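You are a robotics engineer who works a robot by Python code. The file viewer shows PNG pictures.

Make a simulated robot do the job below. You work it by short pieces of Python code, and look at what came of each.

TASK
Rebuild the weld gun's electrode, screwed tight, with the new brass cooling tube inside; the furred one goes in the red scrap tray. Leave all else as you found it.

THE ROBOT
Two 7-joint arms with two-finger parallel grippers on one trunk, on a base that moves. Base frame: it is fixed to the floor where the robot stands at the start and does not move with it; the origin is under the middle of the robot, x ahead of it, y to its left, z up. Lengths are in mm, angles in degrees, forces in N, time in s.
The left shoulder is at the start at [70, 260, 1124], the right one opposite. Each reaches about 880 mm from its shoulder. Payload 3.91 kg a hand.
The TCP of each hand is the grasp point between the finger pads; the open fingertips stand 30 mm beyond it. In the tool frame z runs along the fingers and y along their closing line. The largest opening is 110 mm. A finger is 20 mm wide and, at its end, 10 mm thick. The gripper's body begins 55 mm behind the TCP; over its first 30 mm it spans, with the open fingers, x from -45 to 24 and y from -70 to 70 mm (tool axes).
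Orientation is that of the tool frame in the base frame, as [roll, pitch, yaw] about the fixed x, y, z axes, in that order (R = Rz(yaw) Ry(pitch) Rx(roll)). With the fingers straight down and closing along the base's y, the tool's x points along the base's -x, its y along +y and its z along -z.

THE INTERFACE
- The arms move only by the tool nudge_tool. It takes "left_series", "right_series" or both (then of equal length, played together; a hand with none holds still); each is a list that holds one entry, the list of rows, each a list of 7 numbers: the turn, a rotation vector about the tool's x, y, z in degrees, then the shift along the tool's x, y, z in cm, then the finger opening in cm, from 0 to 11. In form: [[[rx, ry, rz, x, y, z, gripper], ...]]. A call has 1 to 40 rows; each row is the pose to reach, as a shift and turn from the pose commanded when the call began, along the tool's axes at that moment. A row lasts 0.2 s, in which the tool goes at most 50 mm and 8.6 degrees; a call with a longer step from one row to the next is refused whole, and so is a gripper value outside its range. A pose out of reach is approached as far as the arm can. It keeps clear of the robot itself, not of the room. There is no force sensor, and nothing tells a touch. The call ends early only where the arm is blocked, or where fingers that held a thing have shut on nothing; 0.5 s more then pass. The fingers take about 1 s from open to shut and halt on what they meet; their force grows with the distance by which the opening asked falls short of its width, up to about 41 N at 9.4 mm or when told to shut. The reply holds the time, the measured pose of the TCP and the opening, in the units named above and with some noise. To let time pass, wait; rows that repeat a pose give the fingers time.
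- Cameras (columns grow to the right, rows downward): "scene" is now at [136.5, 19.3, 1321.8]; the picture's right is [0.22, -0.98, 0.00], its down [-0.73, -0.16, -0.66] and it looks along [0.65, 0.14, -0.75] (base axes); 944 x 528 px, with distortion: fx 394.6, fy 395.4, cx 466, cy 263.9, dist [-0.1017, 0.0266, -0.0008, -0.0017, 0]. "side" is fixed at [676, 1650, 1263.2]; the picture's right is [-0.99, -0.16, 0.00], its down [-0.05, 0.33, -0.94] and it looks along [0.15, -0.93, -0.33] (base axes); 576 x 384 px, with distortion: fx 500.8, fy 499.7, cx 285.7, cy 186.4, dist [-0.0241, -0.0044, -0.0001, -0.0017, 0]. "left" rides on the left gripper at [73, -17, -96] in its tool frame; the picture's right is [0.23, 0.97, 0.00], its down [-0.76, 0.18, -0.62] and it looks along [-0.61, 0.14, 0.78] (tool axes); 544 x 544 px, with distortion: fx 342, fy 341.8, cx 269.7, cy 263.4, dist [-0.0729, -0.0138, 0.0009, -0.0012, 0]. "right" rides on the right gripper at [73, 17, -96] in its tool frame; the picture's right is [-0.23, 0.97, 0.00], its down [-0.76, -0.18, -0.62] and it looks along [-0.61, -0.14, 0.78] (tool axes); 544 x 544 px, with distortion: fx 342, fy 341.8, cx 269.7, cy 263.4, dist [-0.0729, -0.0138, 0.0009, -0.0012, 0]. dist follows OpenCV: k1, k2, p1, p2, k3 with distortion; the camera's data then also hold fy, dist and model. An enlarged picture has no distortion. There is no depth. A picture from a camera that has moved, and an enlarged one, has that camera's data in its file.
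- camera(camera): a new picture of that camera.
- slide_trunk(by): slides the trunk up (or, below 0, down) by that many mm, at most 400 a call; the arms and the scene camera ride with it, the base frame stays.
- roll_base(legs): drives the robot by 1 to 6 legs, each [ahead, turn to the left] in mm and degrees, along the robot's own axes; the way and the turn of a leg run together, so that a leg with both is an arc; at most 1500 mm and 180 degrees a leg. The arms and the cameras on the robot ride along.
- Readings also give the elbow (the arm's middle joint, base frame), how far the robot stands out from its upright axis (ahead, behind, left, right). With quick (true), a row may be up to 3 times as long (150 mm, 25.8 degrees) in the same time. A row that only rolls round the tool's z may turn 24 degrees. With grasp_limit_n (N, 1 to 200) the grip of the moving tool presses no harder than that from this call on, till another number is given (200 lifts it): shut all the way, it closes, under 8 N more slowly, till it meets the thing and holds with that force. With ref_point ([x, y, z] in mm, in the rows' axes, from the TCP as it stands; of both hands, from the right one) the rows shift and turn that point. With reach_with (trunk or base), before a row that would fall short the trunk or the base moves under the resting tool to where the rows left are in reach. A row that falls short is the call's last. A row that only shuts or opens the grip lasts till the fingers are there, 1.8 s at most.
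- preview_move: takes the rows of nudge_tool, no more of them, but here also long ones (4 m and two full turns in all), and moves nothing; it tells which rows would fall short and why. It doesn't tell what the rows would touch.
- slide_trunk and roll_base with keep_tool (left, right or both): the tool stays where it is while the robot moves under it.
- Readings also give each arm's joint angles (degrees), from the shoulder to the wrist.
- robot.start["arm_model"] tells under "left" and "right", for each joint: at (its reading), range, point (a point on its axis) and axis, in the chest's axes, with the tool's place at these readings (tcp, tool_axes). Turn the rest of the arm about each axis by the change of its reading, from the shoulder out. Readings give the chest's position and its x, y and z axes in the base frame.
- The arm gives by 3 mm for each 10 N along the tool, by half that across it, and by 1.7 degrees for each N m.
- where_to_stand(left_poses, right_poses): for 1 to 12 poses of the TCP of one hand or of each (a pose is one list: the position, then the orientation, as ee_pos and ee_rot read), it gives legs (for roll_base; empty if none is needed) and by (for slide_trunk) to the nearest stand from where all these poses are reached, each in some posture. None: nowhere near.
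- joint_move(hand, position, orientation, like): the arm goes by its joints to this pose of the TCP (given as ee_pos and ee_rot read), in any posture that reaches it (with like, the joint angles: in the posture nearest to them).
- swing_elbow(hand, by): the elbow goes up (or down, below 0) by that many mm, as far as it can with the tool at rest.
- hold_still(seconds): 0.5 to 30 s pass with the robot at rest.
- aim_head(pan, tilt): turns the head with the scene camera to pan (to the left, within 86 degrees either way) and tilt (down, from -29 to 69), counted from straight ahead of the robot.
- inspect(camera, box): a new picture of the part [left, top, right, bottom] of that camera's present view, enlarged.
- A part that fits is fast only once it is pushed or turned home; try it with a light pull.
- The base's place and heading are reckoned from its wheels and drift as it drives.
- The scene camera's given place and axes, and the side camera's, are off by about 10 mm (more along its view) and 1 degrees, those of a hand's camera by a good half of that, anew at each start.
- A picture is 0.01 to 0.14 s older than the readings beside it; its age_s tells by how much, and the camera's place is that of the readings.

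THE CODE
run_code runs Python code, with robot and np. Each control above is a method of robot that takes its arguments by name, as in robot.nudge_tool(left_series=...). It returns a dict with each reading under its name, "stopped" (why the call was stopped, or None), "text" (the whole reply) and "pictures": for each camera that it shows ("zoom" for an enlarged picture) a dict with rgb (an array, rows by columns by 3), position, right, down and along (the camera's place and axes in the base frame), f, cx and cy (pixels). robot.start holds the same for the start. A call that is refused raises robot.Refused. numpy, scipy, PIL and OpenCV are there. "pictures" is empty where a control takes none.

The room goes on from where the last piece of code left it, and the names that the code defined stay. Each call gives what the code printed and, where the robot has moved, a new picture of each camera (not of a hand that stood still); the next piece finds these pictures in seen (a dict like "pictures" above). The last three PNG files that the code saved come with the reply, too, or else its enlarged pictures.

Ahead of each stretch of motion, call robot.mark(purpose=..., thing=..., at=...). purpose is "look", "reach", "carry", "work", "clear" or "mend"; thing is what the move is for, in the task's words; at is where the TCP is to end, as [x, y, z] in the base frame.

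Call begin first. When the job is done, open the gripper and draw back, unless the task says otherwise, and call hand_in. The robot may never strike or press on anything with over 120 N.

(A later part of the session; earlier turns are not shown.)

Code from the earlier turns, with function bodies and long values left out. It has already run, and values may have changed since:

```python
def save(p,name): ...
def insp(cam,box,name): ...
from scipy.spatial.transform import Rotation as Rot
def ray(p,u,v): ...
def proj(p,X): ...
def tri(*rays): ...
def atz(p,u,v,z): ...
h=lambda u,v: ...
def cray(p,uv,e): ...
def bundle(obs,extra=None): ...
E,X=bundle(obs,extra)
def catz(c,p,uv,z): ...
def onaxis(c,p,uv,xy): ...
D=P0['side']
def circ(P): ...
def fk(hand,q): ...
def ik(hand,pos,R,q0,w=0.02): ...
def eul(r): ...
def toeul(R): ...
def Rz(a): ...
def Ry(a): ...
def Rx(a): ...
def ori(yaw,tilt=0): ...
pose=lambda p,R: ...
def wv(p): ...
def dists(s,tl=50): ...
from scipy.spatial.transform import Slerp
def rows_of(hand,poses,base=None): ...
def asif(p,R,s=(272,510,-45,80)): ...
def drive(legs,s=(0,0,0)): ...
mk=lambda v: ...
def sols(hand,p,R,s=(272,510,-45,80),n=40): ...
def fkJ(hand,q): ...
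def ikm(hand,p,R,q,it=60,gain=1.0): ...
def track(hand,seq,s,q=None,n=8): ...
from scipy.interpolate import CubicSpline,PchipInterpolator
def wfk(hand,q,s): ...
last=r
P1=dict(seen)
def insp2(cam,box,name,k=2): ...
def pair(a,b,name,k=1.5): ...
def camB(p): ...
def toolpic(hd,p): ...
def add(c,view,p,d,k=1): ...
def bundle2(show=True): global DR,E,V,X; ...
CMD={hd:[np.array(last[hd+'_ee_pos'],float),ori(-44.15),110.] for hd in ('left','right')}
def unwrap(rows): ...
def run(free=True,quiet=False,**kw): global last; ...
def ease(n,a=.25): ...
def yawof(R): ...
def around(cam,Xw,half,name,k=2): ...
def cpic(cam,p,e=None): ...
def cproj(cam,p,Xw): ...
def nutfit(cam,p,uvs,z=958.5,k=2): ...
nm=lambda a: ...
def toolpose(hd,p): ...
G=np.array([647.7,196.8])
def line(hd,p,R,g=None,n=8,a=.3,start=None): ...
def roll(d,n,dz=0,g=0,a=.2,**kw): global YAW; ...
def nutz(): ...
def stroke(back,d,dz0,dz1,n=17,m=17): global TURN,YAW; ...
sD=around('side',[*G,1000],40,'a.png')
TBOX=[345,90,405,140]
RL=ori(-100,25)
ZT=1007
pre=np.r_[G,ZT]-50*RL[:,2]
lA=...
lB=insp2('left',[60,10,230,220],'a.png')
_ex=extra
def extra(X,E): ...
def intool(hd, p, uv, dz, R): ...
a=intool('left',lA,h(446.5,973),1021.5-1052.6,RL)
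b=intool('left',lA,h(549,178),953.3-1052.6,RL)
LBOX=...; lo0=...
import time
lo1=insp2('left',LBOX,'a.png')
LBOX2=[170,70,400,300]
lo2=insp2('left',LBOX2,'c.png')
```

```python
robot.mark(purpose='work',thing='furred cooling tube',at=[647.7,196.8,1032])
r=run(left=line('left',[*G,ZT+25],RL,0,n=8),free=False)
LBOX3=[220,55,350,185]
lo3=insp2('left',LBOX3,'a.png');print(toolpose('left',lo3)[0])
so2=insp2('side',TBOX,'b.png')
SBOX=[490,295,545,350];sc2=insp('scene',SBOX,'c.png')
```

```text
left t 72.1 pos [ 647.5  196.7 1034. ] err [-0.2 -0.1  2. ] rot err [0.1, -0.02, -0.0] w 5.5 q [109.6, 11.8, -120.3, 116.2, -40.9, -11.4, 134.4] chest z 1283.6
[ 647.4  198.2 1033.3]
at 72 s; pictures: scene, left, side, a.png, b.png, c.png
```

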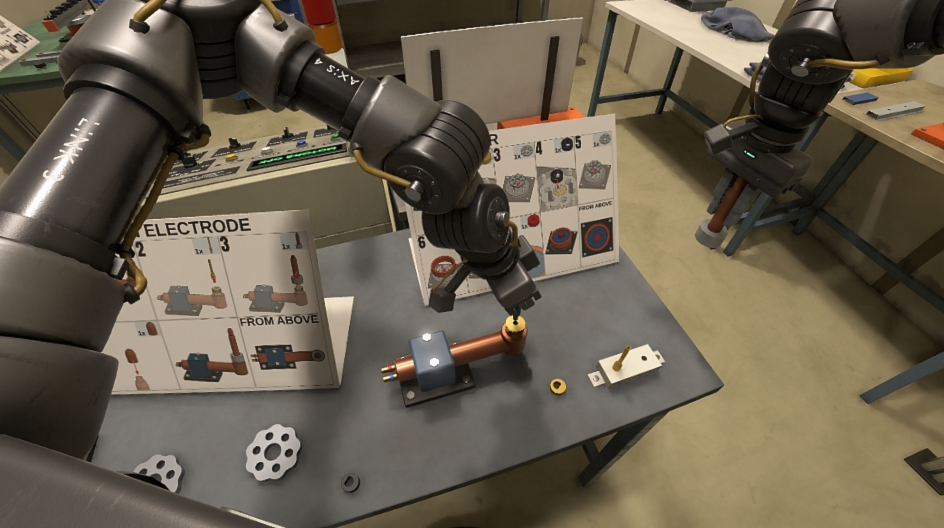

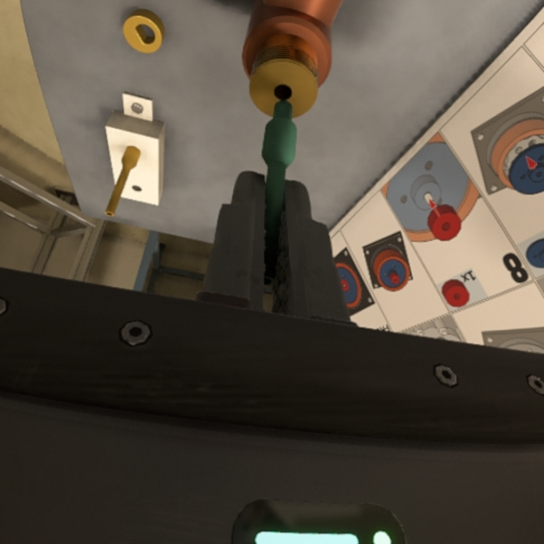

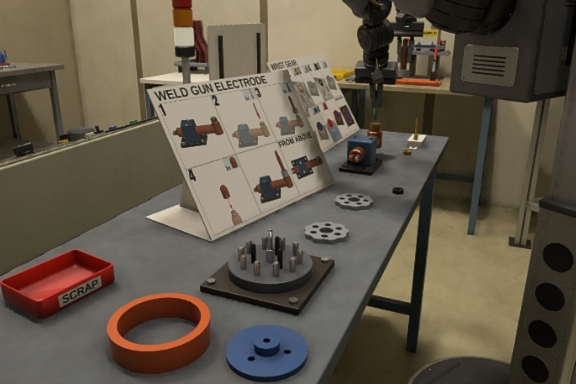

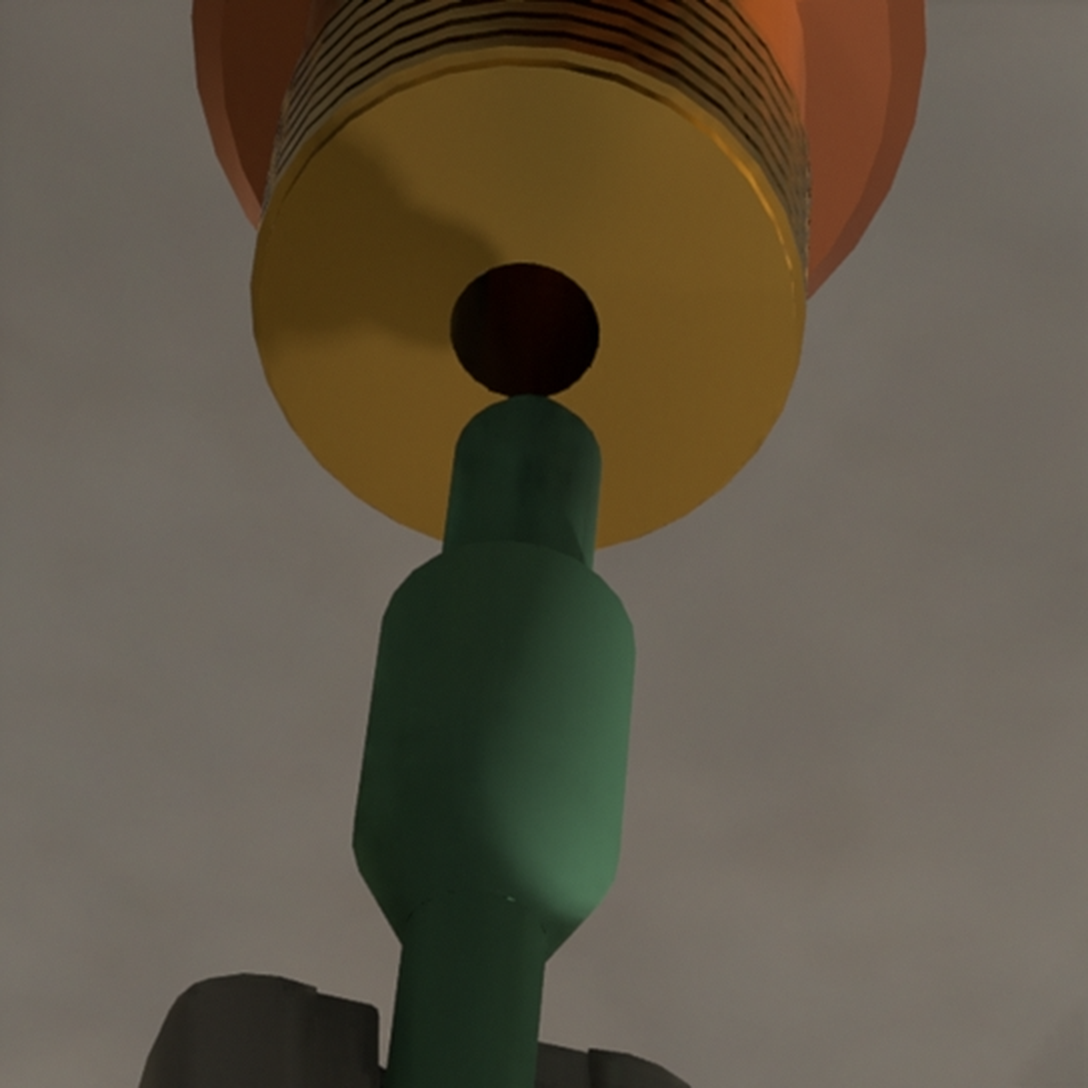

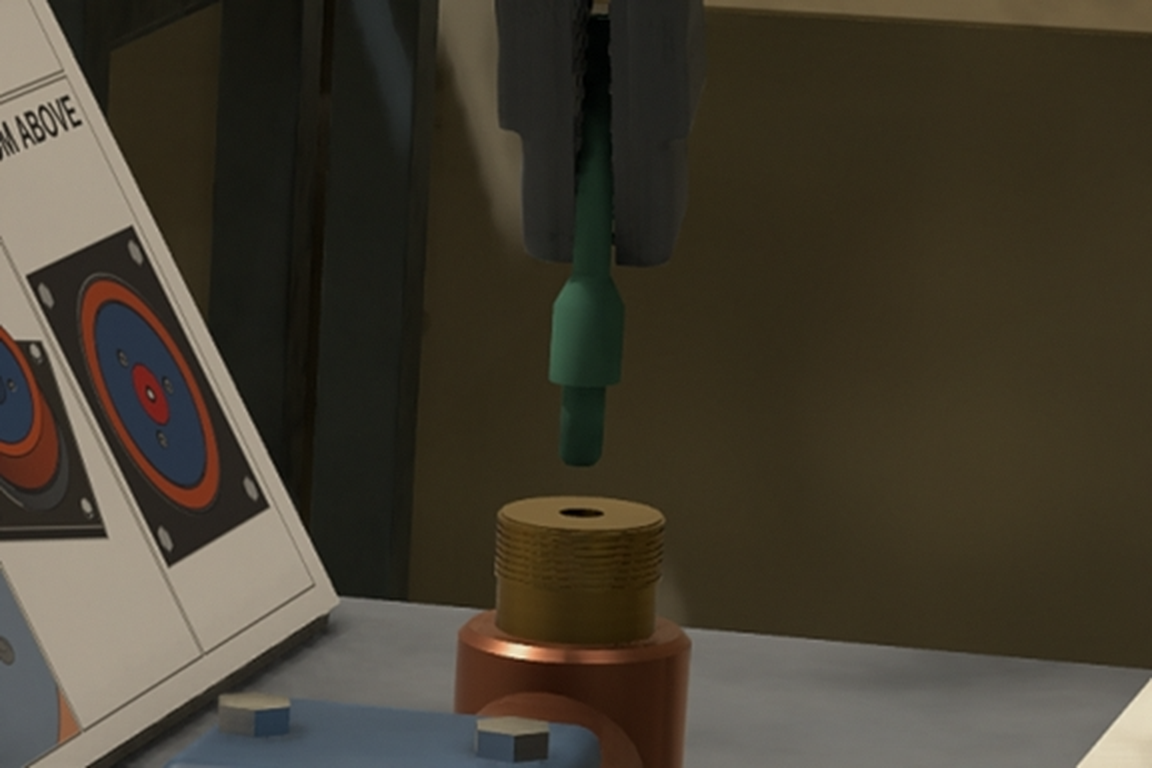

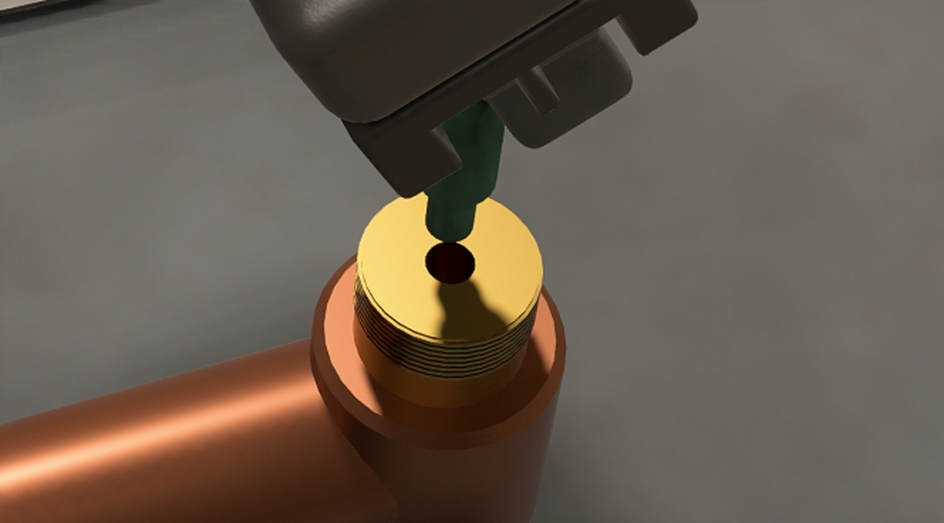

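```python
STAND=(288.5,521.2,-44.1,160)
RT=ori(35,48)@Rz(180);PT=np.array([1088,1035,896.])
def wik(hand,p,R,q):
    pp,RR,_=asif(p,R,STAND);return ikm(hand,pp-[0,0,1124],RR,q,it=40,gain=.3)
qa=np.array(last['left_joint angles'])
qf=wik('left',PT,RT,[50,100,-95,60,-20,-15,-40]);qh=wik('left',PT+[-5,-3,75],RT,qf[0]);qh2=wik('left',PT+[-5,-15,190],ori(25,50)@Rz(175),qh[0]);qb=wik('left',[*G,1100],RL,qa)
for q in (qb,qh2,qh,qf): print(q[0],q[1],q[2])
def resample(poses,dmax=46,amax=8.0,a=.15):
    P=np.array([p[0] for p in poses]);Rs=Rot.from_matrix([p[1] for p in poses]);g=np.array([p[2] for p in poses],float)
    c=np.r_[0,np.cumsum(np.maximum(np.linalg.norm(np.diff(P,axis=0),axis=1)/dmax,np.degrees((Rs[:-1].inv()*Rs[1:]).magnitude())/amax)+1e-9)]
    n=int(np.ceil(c[-1]/(1-a)));t=np.minimum(ease(n,a)*c[-1],c[-1]);sl=Slerp(c,Rs)
    return [(np.array([np.interp(x,c,P[:,i]) for i in range(3)]),sl(x).as_matrix(),float(np.interp(x,c,g))) for x in t]
def jpath(hand,Qs,end,g):
    Qs=np.array(Qs);P=np.array([wfk(hand,q,STAND)[0] for q in Qs]);u=np.r_[0,np.cumsum(np.linalg.norm(np.diff(P,axis=0),axis=1)**.8)];u/=u[-1]
    ts=np.linspace(0,1,200);W=[wfk(hand,q,STAND) for q in CubicSpline(u,Qs,bc_type='natural')(ts)]
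    p0,R0,g0=CMD[hand];d0=p0-W[0][0];d1=end[0]-W[-1][0];r0=Rot.from_matrix(R0@W[0][1].T).as_rotvec();r1=Rot.from_matrix(end[1]@W[-1][1].T).as_rotvec()
    return [(p+d0*(1-t)+d1*t,Rot.from_rotvec(r0*(1-t)+r1*t).as_matrix()@R,g0+(g-g0)*t) for (p,R),t in zip(W,ts)]
QS=[qa,qb[0],[114,50,-102,114,-48,0,95],[95,88,-78,100,-42,-3,45],[70,108,-68,80,-42,-10,0],qh2[0],qh[0]]
HT=PT+[-5,-3,75]
ps=resample(jpath('left',QS,(HT,RT),0))
HP=np.array([[30,0,64],[0,0,32],[95,-17,-90],[-45,70,-55],[-45,-70,-55],[24,70,-55],[24,-70,-55]])
print(len(ps))
for p,R,g in ps[::2]:
    W=p+HP@R.T;print(p,'low',W[W[:,2].argmin()])
print(robot.preview_move(left_series=[unwrap(rows_of('left',ps[:39]+[(PT,RT,0)]))])['text'])
```

```text
[ 116.6   13.8 -114.9  117.6  -45.2   -3.5  137.6] 4.458456087675352e-12 26.42615381097808
[ 57.5 114.9 -84.8  89.1 -30.7 -23.3 -41.3] 2.8745295956545424e-12 32.129770573271216
[ 53.7 102.7 -98.8  79.8 -23.3 -27.5 -31.7] 8.755547356002673e-13 44.25697803063329
[  47.2   92.6 -107.6   69.8  -12.6  -25.1  -24.3] 3.5026802158890623e-12 39.37312869899954
42
[ 647.2  196.5 1035.6] low [647.2 196.7 964.9]
[ 644.3  195.5 1064.1] low [644.1 196.  993.5]
[ 657.4  197.8 1118.9] low [ 657.7  196.7 1048.2]
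[ 723.2  209.8 1169.5] low [ 725.1  199.9 1099.5]
[ 804.7  239.  1195.3] low [ 811.   219.3 1127.7]
[ 882.2  283.8 1208.5] low [ 895.8  256.4 1144.8]
[ 952.1  340.3 1219.6] low [ 975.1  307.9 1161.1]
[1014.3  405.2 1231.2] low [1047.7  371.8 1178.6]
[1069.2  476.4 1242.3] low [1112.1  446.4 1194.8]
[1116.6  553.2 1249.6] low [1166.7  530.1 1205.3]
[1154.2  635.6 1250.3] low [1208.4  621.7 1207.1]
[1178.2  722.5 1242.6] low [1234.3  719.6 1199.7]
[1185.5  810.9 1225.3] low [1241.8  820.9 1183.8]
[1176.1  883.6 1202.8] low [1232.2  905.7 1165.8]
[1160.4  928.1 1183.3] low [1069.   903.9 1151.4]
[1142.   959.  1164.7] low [1048.1  950.2 1132.2]
[1121.6  983.7 1143.9] low [1025.7  991.  1117.1]
[1098.7 1005.6 1116. ] low [1122.  1014.1 1095.8]
[1077.4 1027.  1060.1] low [1098.8 1038.4 1039.3]
[1078.8 1032.6 1003.1] low [1098.9 1045.5  981.8]
[1082.5 1032.1  974.6] low [1102.  1045.7  953.1]
every row is in reach
at 72 s; pictures: scene, side
```

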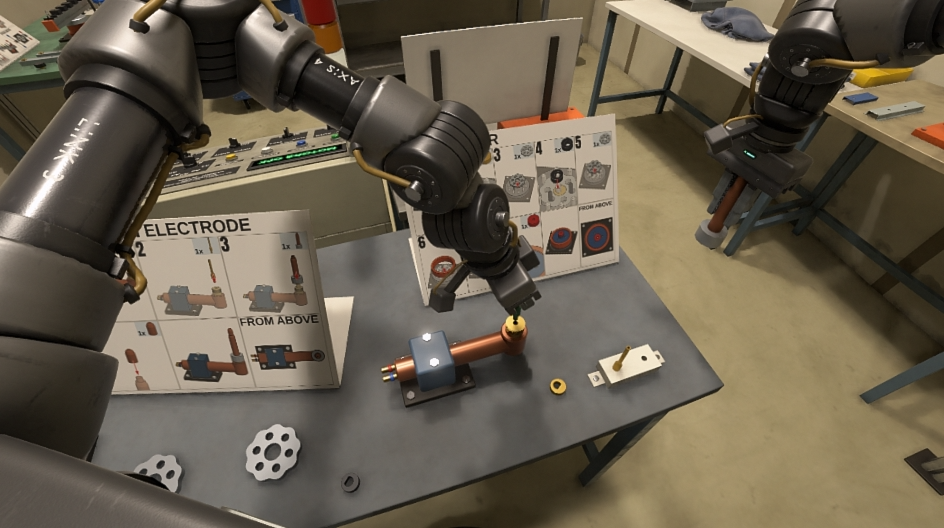

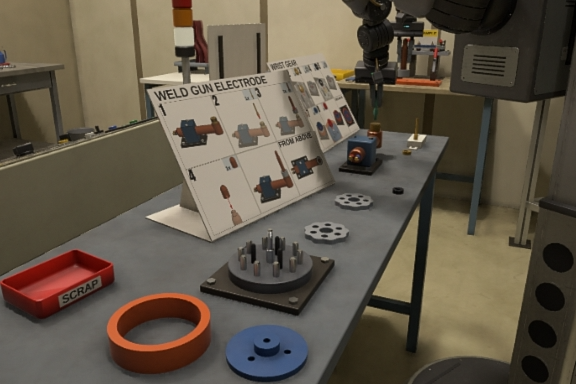

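```python
S1=P1['scene']
gc=tri(cray(S1,(392,136),E['scene']),cray(P1['left'],(186,269),E['left']));wc=tri(cray(S1,(310,210),E['scene']),cray(P1['left'],(292,102),E['left']))
wl=tri(cray(S1,(38,225),E['scene']),cray(D,(148,90),E['side']))
print(gc,wc,wl)
print('tower',tri(cray(S1,(343,88),E['scene']),cray(D,(185,52),E['side'])))
print('white board',tri(cray(S1,(402,37),E['scene']),cray(D,(208,25),E['side'])))
QS=[qa,qb[0],[117,46,-100,117,-43,0,100],[95,88,-76,104,-42,-3,40],[70,110,-68,86,-40,-12,-10],qh2[0],qh[0]]
dense=jpath('left',QS,(HT,RT),0);ps=resample(dense,49,8.45,.11);print(len(ps))
W=np.array([p+HP@R.T for p,R,g in dense]).reshape(-1,3)
edge=lambda a,b:np.linspace(a,b,60)
for n,e in [('gear top',edge(gc[0],[833,-163,1120])),('weld top',edge(wc[0],wl[0])),('weld left',edge(wl[0],[935,839,860]))]:
    print(n,np.linalg.norm(W[:,None]-e[None],axis=2).min())
print([p[0] for p in ps[::4]])
print(robot.preview_move(left_series=[unwrap(rows_of('left',ps[:39]+[(PT,RT,0)]))])['text'])
```

```text
(array([ 949.7,  247.9, 1144.8]), [4.1, 4.1]) (array([ 873.4,  411.3, 1121.6]), [0.6, 0.6]) (array([1061.9,  779.5, 1126.4]), [2.9, 2.9])
tower (array([1177.2,  252.7, 1149.1]), [2.7, 2.7])
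white board (array([1149. ,  124.4, 1223.3]), [2.1, 2.1])
36
gear top 89.92271892603546
weld top 71.08580049366533
weld left 71.08580049366533
[array([ 647.2,  196.5, 1038.1]), array([ 683.1,  198.1, 1168.6]), array([ 835.4,  253. , 1267.7]), array([ 982.1,  376. , 1283.3]), array([1092.8,  533.1, 1263.8]), array([1158.5,  713.7, 1246.2]), array([1158.8,  882.8, 1207. ]), array([1118.2,  972.7, 1151.8]), array([1078.3, 1032.4, 1025.8])]
every row is in reach
at 72 s; pictures: scene, side
```

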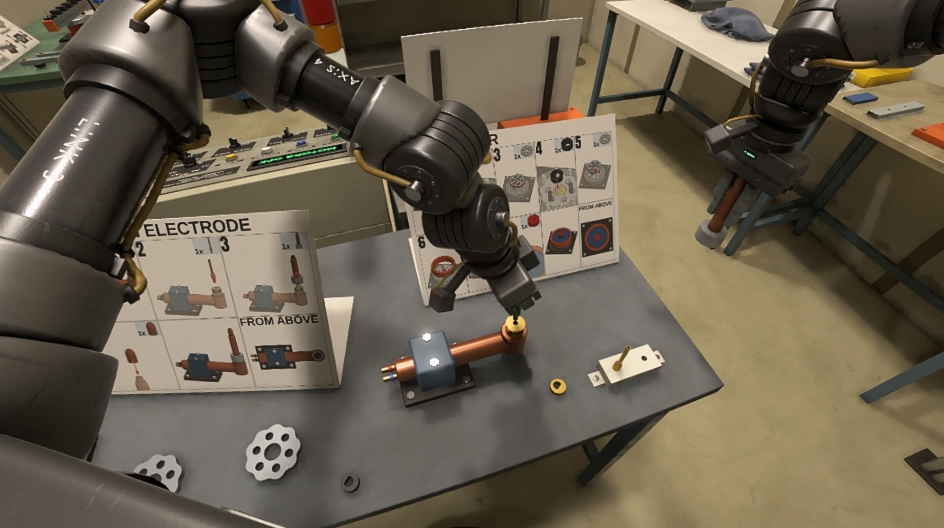

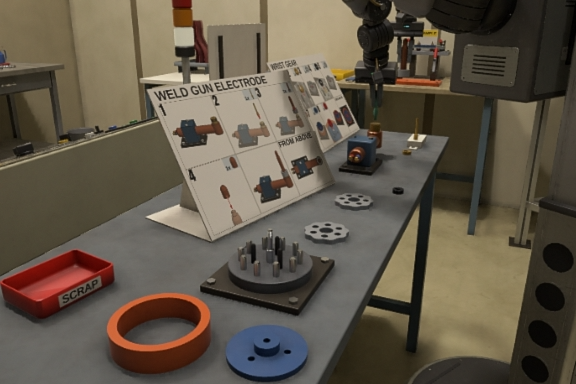

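```python
robot.mark(purpose='carry',thing='furred cooling tube',at=[float(v) for v in PT])
r=run(left=ps,free=False);print(r['text'])
tS=insp2('side',[0,170,200,340],'a.png')
tL=insp2('left',[60,0,500,330],'b.png')
```

```text
left t 79.8 pos [1084.1 1032.4  970.4] err [ 1.1  0.4 -0.6] rot err [-0.0, 0.12, 0.27] w 5.5 q [123.6, 115.9, -126.0, 77.9, -37.9, -41.2, -66.5] chest z 1285.4
t: 79.8
left_ee_pos: [1084.1, 1032.4, 970.4]
left_ee_rot: [-179.9, -47.9, 35.2]
left_width: 5.5
left_joint angles: [123.6, 115.9, -126.0, 77.9, -37.9, -41.2, -66.5]
left_elbow: [684.1, 989.0, 1192.4]
right_ee_pos: [560.7, -110.1, 1130.2]
right_ee_rot: [179.8, 0.1, 85.5]
right_width: 20.8
right_joint angles: [121.7, 15.2, -142.1, 74.3, -55.6, 40.2, -162.1]
right_elbow: [337.4, 0.9, 1457.7]
left joints allow a turn about the tool's z of: [140.0, -300.0]
trunk travel left (down, up): [-795.0, 145.0]
robot x, y, heading: [290.7, 520.7, -44.1]
stands out: [695.0, 284.0, 950.0, 421.0]
chest position: [289.1, 520.9, 1285.4]
chest axes: [[0.7182, -0.6959, -0.0006], [0.6959, 0.7182, -0.0001], [0.0005, -0.0003, 1.0]]
head pan, tilt: [12.6, 48.4]
at 80 s; pictures: scene, left, side, a.png, b.png
```

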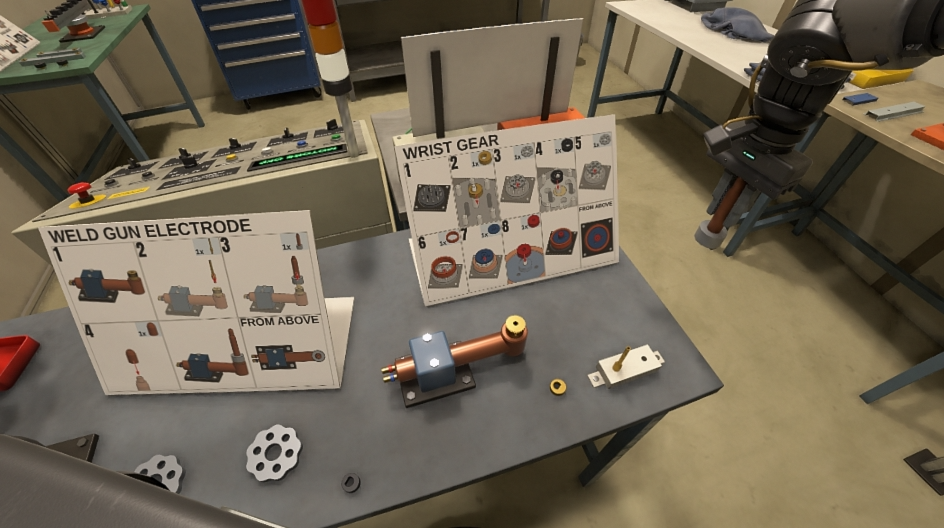

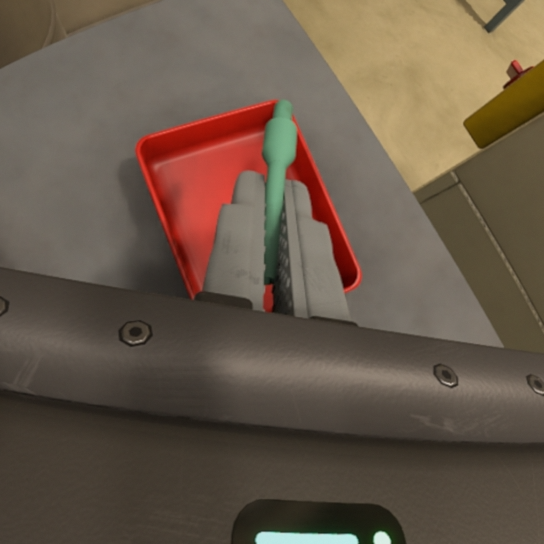

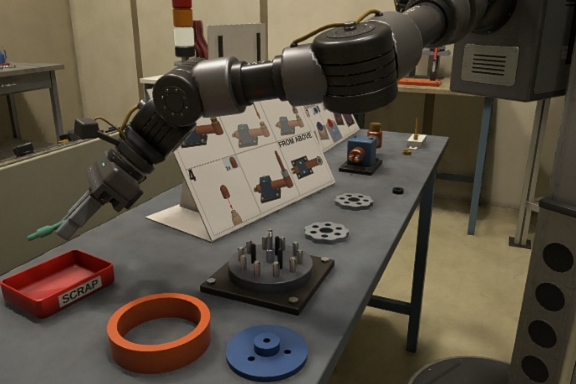

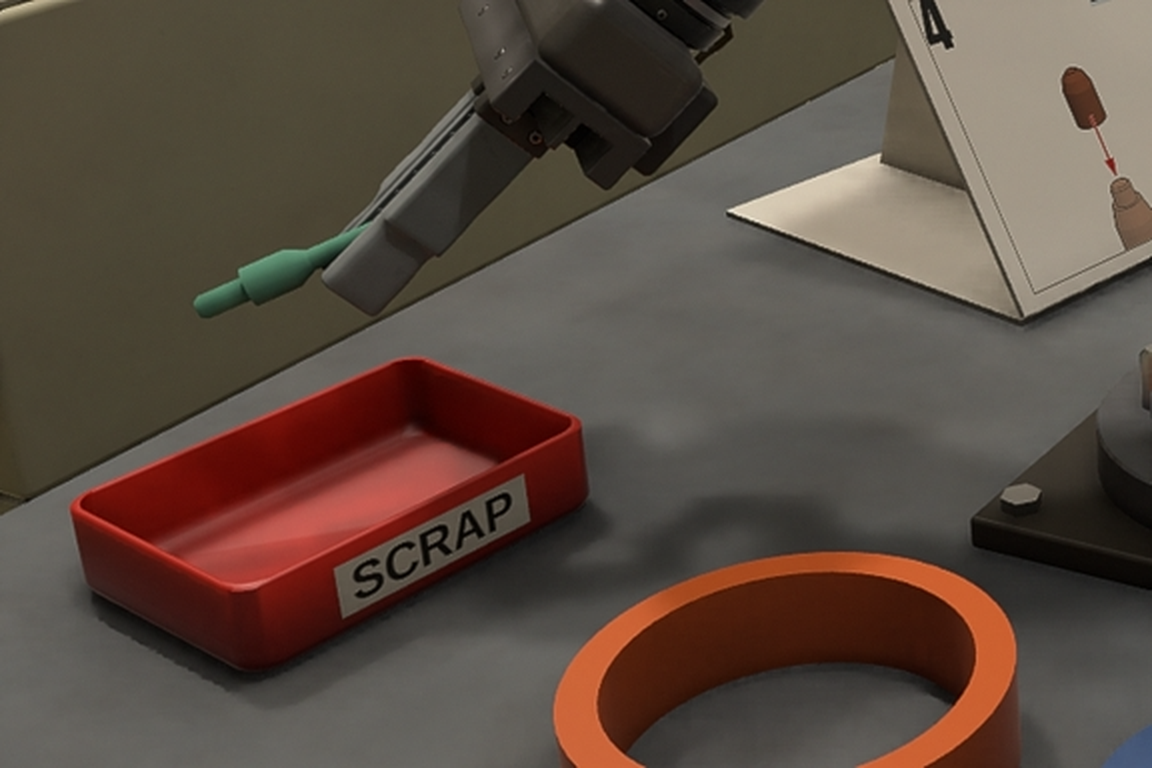

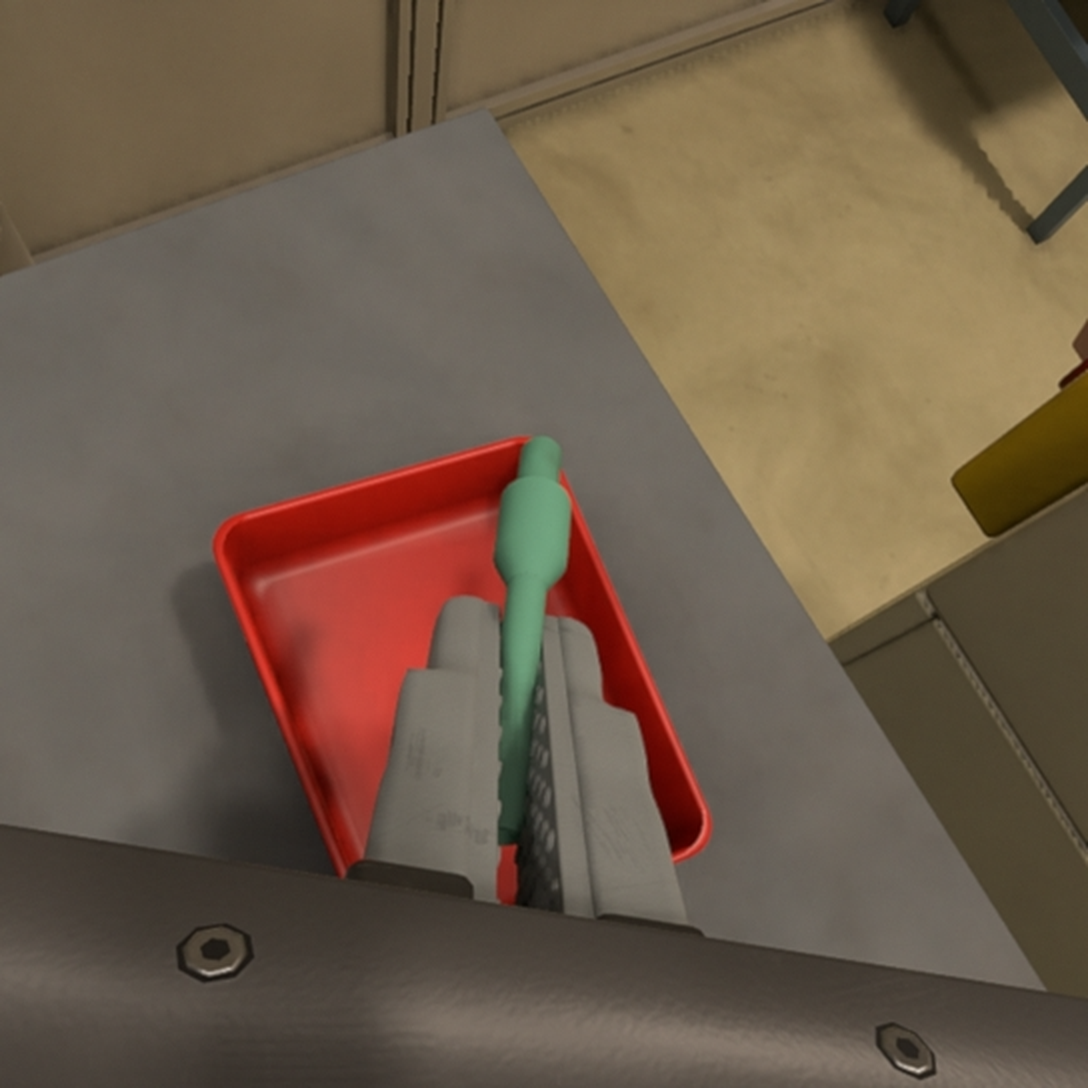

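```python
def sray(p,uv):
    o,d=cray(p,uv,E['side']);c0=np.array([288,522,0.]);Rd=Rz(DR[2]);return Rd@(o-c0)+c0+[DR[0],DR[1],0],Rd@d
for a,b in [((218,527),(246,590)),((709,840),(410,357))]: print(tri(cray(tL,h(*a),E['left']),sray(tS,h(*b))))
C=[catz('left',tL,h(*a),888) for a in [(218,527),(709,840),(545,439)]];print(C,(C[0]+C[1])/2)
end=HT+RT@np.array([np.sin(np.radians(25)),0,np.cos(np.radians(25))])*69.5;o,d=sray(tS,h(200,307));print(end,o+d*((end-o)@d))
```

```text
(array([1089.6, 1127.9,  892.8]), [2.1, 2.1])
(array([1125.7,  978.4,  892.9]), [0.8, 0.8])
[array([1092.6, 1131.6,  888. ]), array([1128.4,  977.2,  888. ]), array([1180.6, 1092.3,  888. ])] [1110.5 1054.4  888. ]
[1137.4 1070.1  950.7] [1134.6 1066.8  952.9]
at 80 s; pictures: none, as the robot has not moved
```

```python
PT=np.array([1086,1037,896.])
ps=line('left',PT,RT,0,n=6)+[(PT,RT,20)]
pv=robot.preview_move(left_series=[rows_of('left',ps)])['text'];print(pv)
if 'every row' in pv:
    r=run(left=ps,free=False)
    tS=insp2('side',[0,200,200,340],'a.png')
```

```text
every row is in reach
left t 81.4 pos [1085.1 1035.2  897.9] err [-0.9 -1.8  1.9] rot err [0.11, 0.08, -0.15] w 19.9 q [133.0, 115.0, -146.8, 69.0, -24.1, -35.8, -68.8] chest z 1285.1
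at 82 s; pictures: scene, left, side, a.png
```

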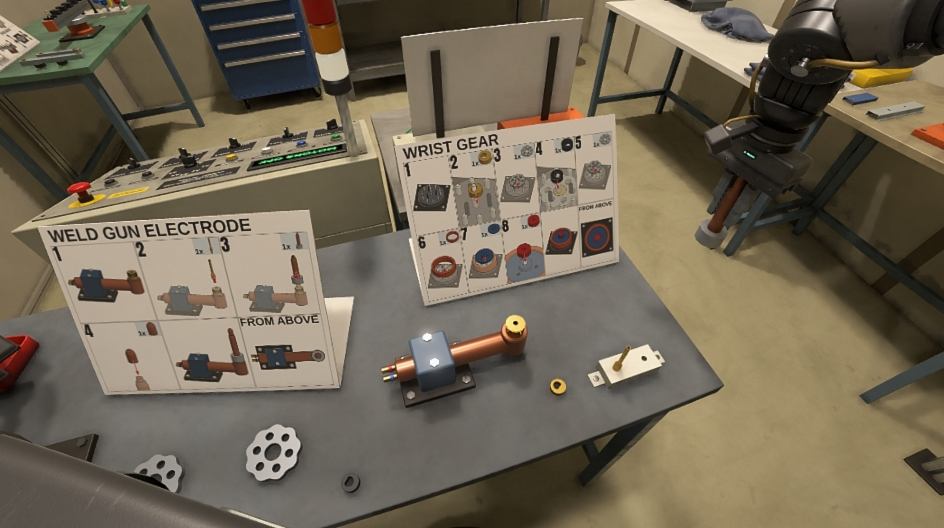

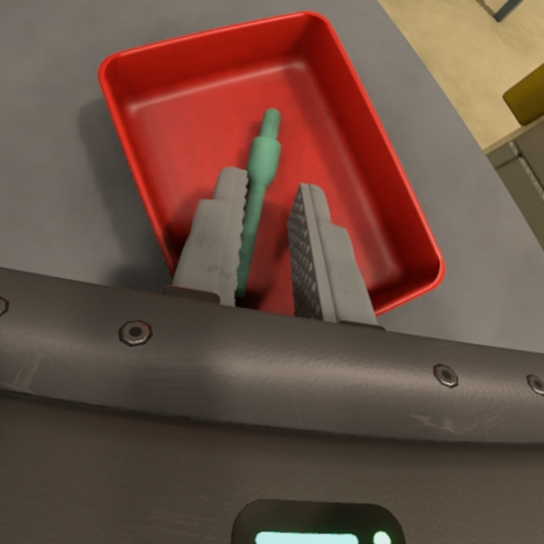

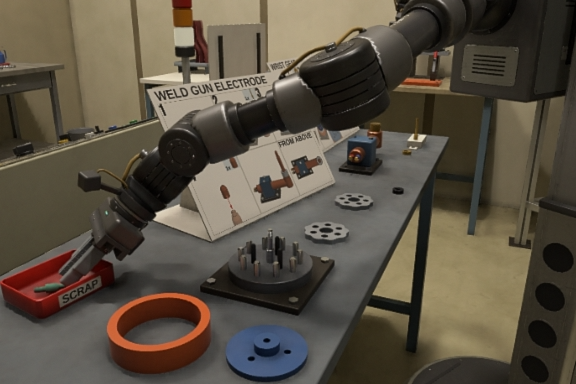

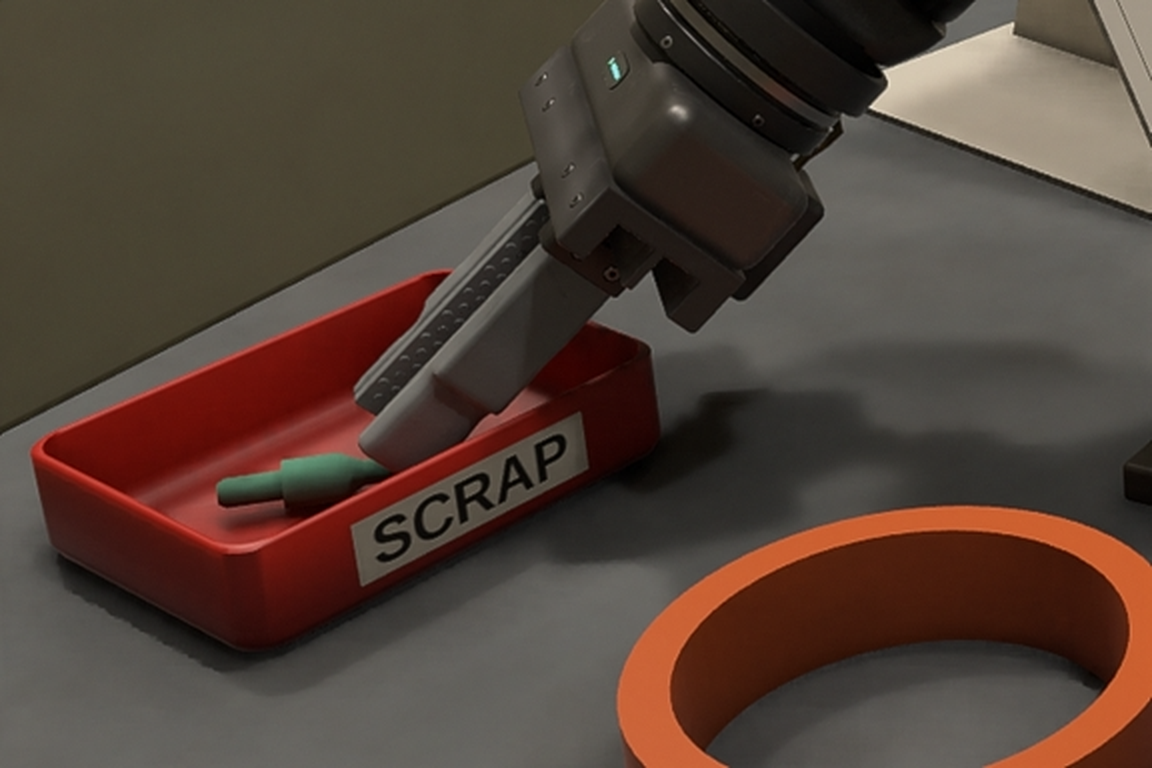

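```python
T=np.array([518.4,72.7]);ZN=933.7
preN=np.r_[T,ZN]-45*RL[:,2]
from scipy.spatial.transform import RotationSpline
def spline(wps,n=200):
    P=np.array([w[0] for w in wps],float);u=np.r_[0,np.cumsum(np.linalg.norm(np.diff(P,axis=0),axis=1))];t=np.linspace(0,u[-1],n)
    Rs=RotationSpline(u,Rot.from_matrix([w[1] for w in wps]))(t).as_matrix()
    return list(zip(CubicSpline(u,P,bc_type='natural')(t),Rs,np.interp(t,u,[w[2] for w in wps])))
for i in range(0,200,12): print(i,dense[i][0])
i0=int(np.argmin([np.linalg.norm(d[0]-[900,300,1282]) for d in dense]))
idx=np.linspace(199,i0,10).astype(int)
wps=[(dense[i][0],dense[i][1],20+10*k/9) for k,i in enumerate(idx)]+[([700,185,1205],ori(-95,35),30),([560,118,1060],ori(-100,26),30),(preN,RL,30)]
up=line('left',HT,RT,20,n=4)
back=resample(spline(wps),49,8.45,.08);print(len(back))
W=np.array([p+HP[1:]@R.T for p,R,g in spline(wps)]).reshape(-1,3)
for n,e in [('gear top',edge(gc[0],[833,-163,1120])),('weld top',edge(wc[0],wl[0])),('gun',edge([648,197,953],[690,350,945])),('right cam',edge([584,-39,1226],[560,-110,1100]))]:
    print(n,np.linalg.norm(W[:,None]-e[None],axis=2).min())
print(robot.preview_move(left_series=[unwrap(rows_of('left',up[-1:]+back[1:-2]+[(np.r_[T,ZN],RL,20)]))])['text'])
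```

```text
0 [ 647.7  196.8 1032. ]
12 [ 646.9  196.4 1095.3]
24 [ 674.8  197.4 1157.9]
36 [ 735.4  208.4 1216.9]
48 [ 814.6  241.2 1260.1]
60 [ 891.   291.3 1281.1]
72 [ 959.6  352.3 1284.8]
84 [1020.1  421.3 1278.1]
96 [1073.   498.4 1267.7]
108 [1118.1  585.  1259. ]
120 [1150.5  678.2 1250.4]
132 [1166.1  770.6 1237.5]
144 [1163.9  855.5 1216.9]
156 [1143.4  928.2 1184.7]
168 [1109.4  985.1 1139.5]
180 [1082.1 1021.4 1082.2]
192 [1079.1 1033.  1012.7]
38
gear top 132.72818418958238
weld top 71.09700684119207
gun 107.65058975400379
right cam 165.6913540718565
every row is in reach
at 82 s; pictures: scene, side
```

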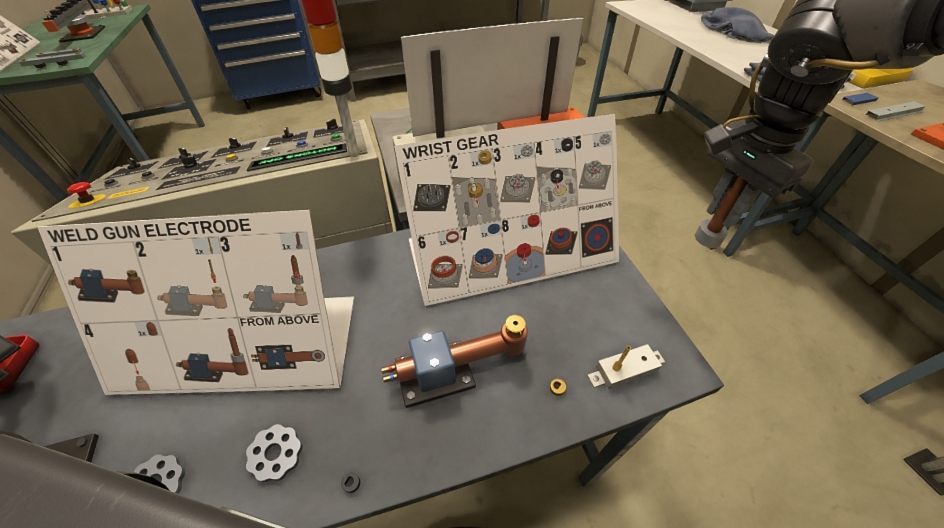

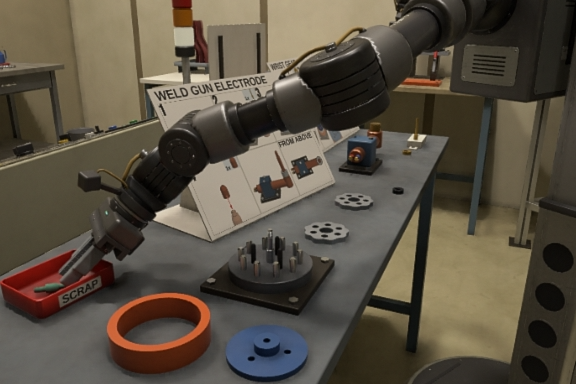

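```python
back=resample(spline(wps),49,8.45,.125);print(len(back))
robot.mark(purpose='clear',thing='furred cooling tube',at=[float(v) for v in HT])
r=run(left=up,free=False)
_=insp('left',[60,0,500,330],'c.png')
robot.mark(purpose='reach',thing='new brass cooling tube',at=[518.4,72.7,ZN])
r=run(left=back,free=False)
lN=around('left',[*T,915],75,'a.png');print(toolpose('left',lN)[0])
NBOX=[385,105,445,155];_=insp2('side',NBOX,'b.png')
```

```text
40
left t 82.8 pos [1083.7 1031.5  971.8] err [ 0.7 -0.5  0.8] rot err [0.11, 0.08, -0.15] w 19.9 q [123.3, 115.8, -125.6, 77.9, -37.9, -41.0, -66.8] chest z 1284.9
left t 91.2 pos [523.4  91.6 973.8] err [ 1.7  0.2 -0.7] rot err [-0.13, -0.16, 0.08] w 28.7 q [98.3, -11.9, -115.1, 93.7, -46.4, -12.7, 138.4] chest z 1285.0
[521.   93.5 976. ]
at 91 s; pictures: scene, left, side, c.png, a.png, b.png
```

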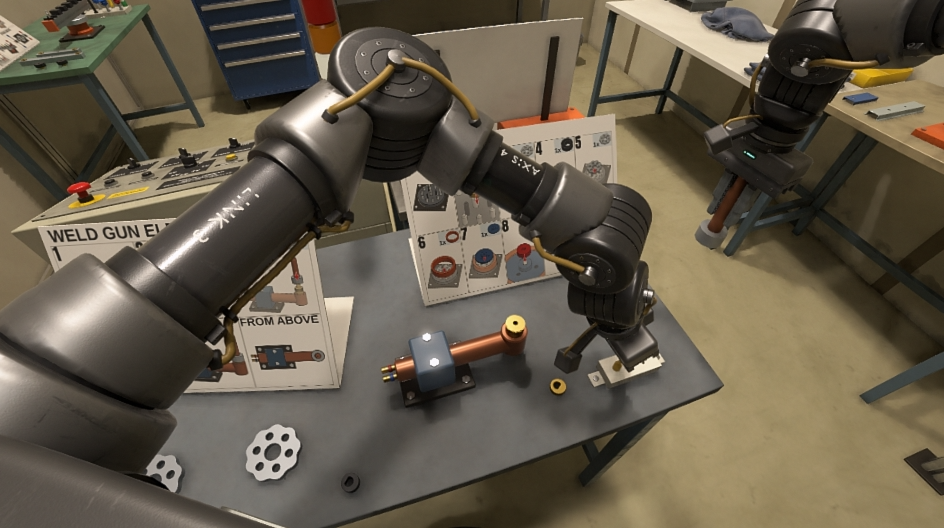

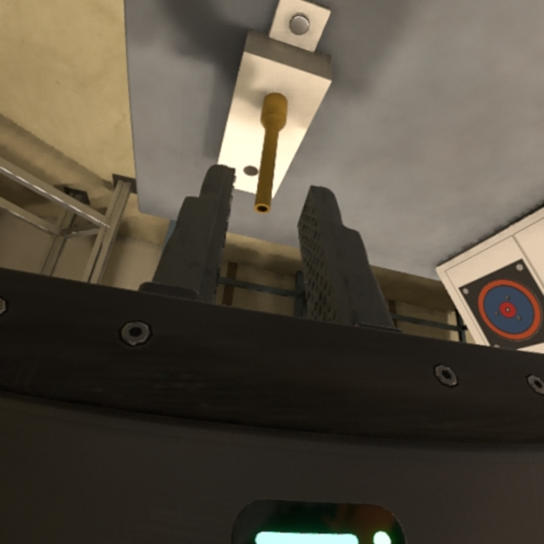

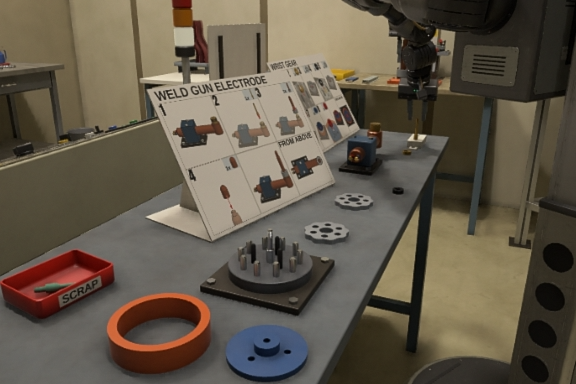

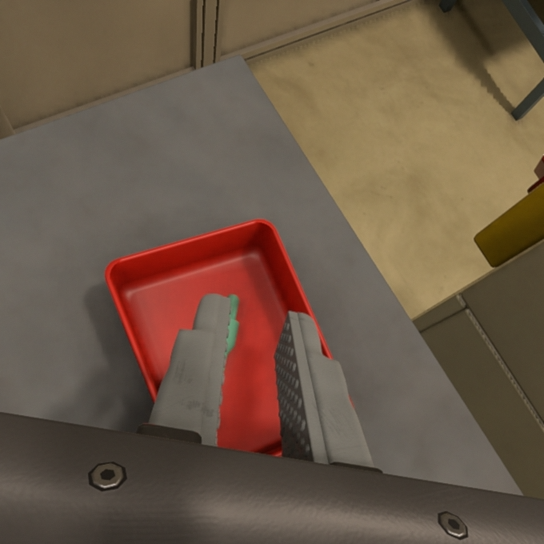

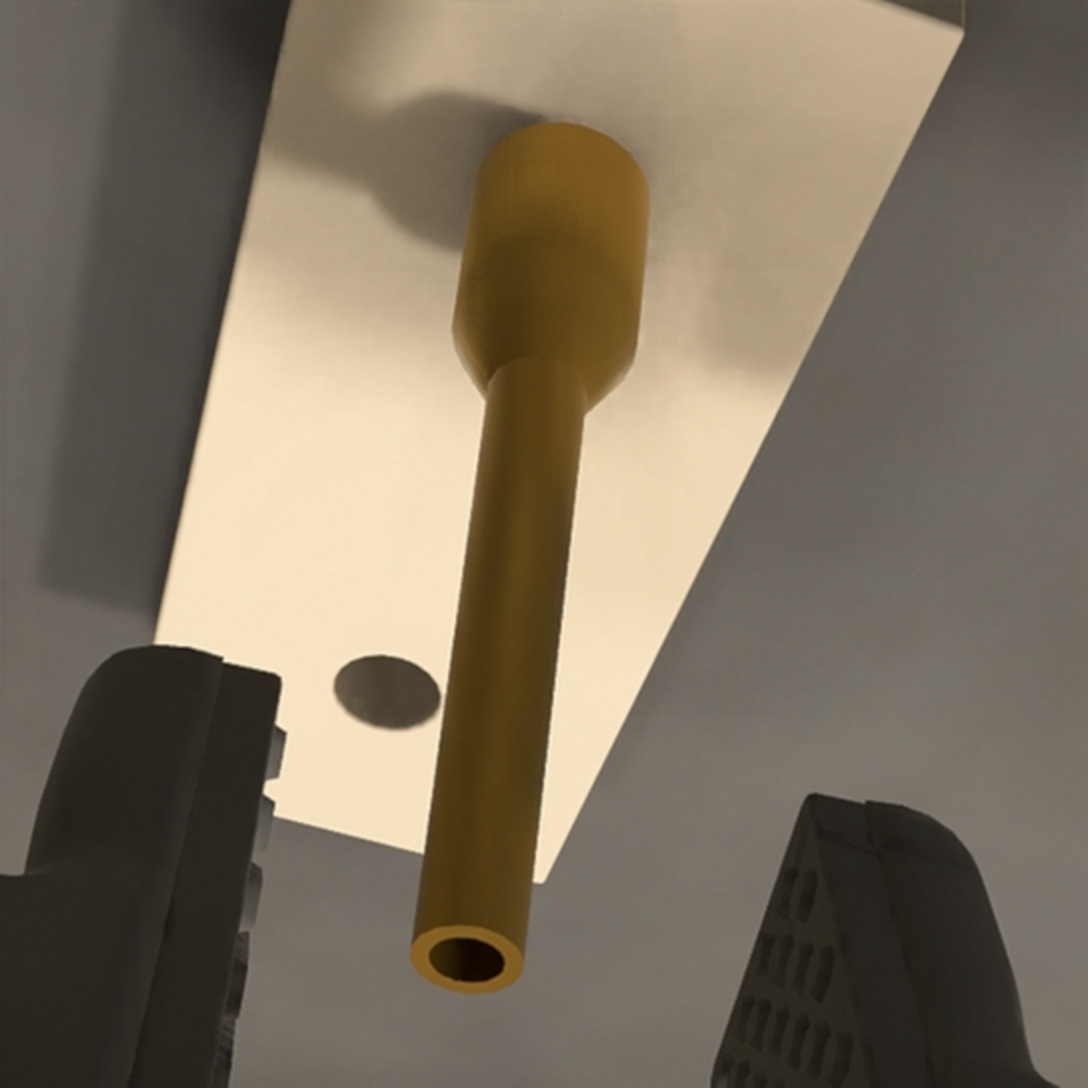

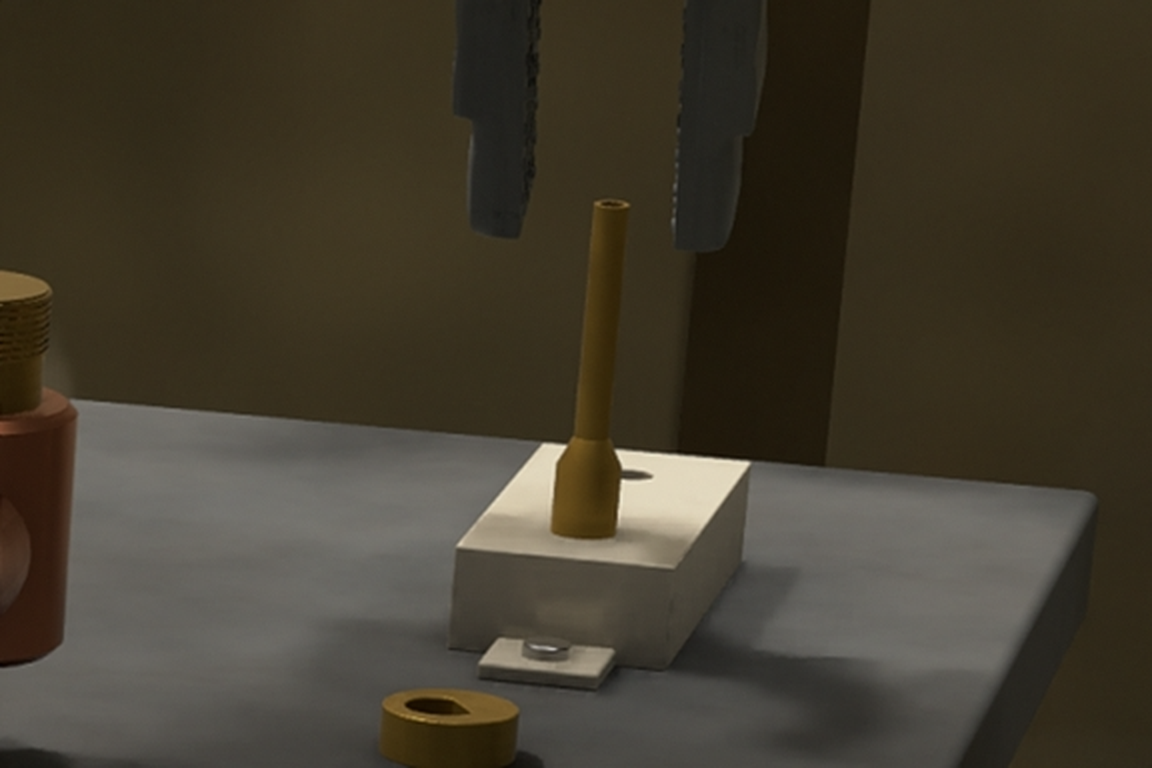

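```python
for dz in (-25.5,-26.5,-27.5): print(intool('left',lN,h(468,959),dz,RL),intool('left',lN,h(563,196),dz-68.2,RL))
print('nominal',np.r_[T,948.2]-preN)
print('old when gripped',intool('left',lo2,h(463,999),14.5,RL),intool('left',lo1,h(640,458),-53.7,RL))
off=intool('left',lN,h(468,959),-26.4,RL)
tgt=CMD['left'][0]+off-[0,0,14.5];print(tgt)
tgt=(tgt+np.r_[T,ZN])/2+[0,0,0.5];print(tgt)
r=run(left=line('left',tgt,RL,18,n=6,a=.4),free=False)
ln0=insp2('left',LBOX2,'a.png');_=insp2('side',NBOX,'b.png')
```

```text
[ -4.4 -17.3 -25.5] [ -4.6 -17.4 -93.7]
[ -4.5 -18.7 -26.5] [ -4.7 -18.2 -94.7]
[ -4.6 -20.1 -27.5] [ -4.7 -19.  -95.7]
nominal [ -3.3 -18.7 -26.3]
old when gripped [ 1.4 -0.6 14.5] [  0.    0.6 -53.7]
[517.2  72.8 933.6]
[517.8  72.8 934.1]
left t 92.9 pos [517.4  72.7 936.3] err [-0.4 -0.1  2.2] rot err [0.08, -0.11, 0.04] w 17.7 q [92.8, -14.6, -117.7, 85.6, -44.0, -12.8, 133.7] chest z 1285.0
at 93 s; pictures: scene, left, side, a.png, b.png
```

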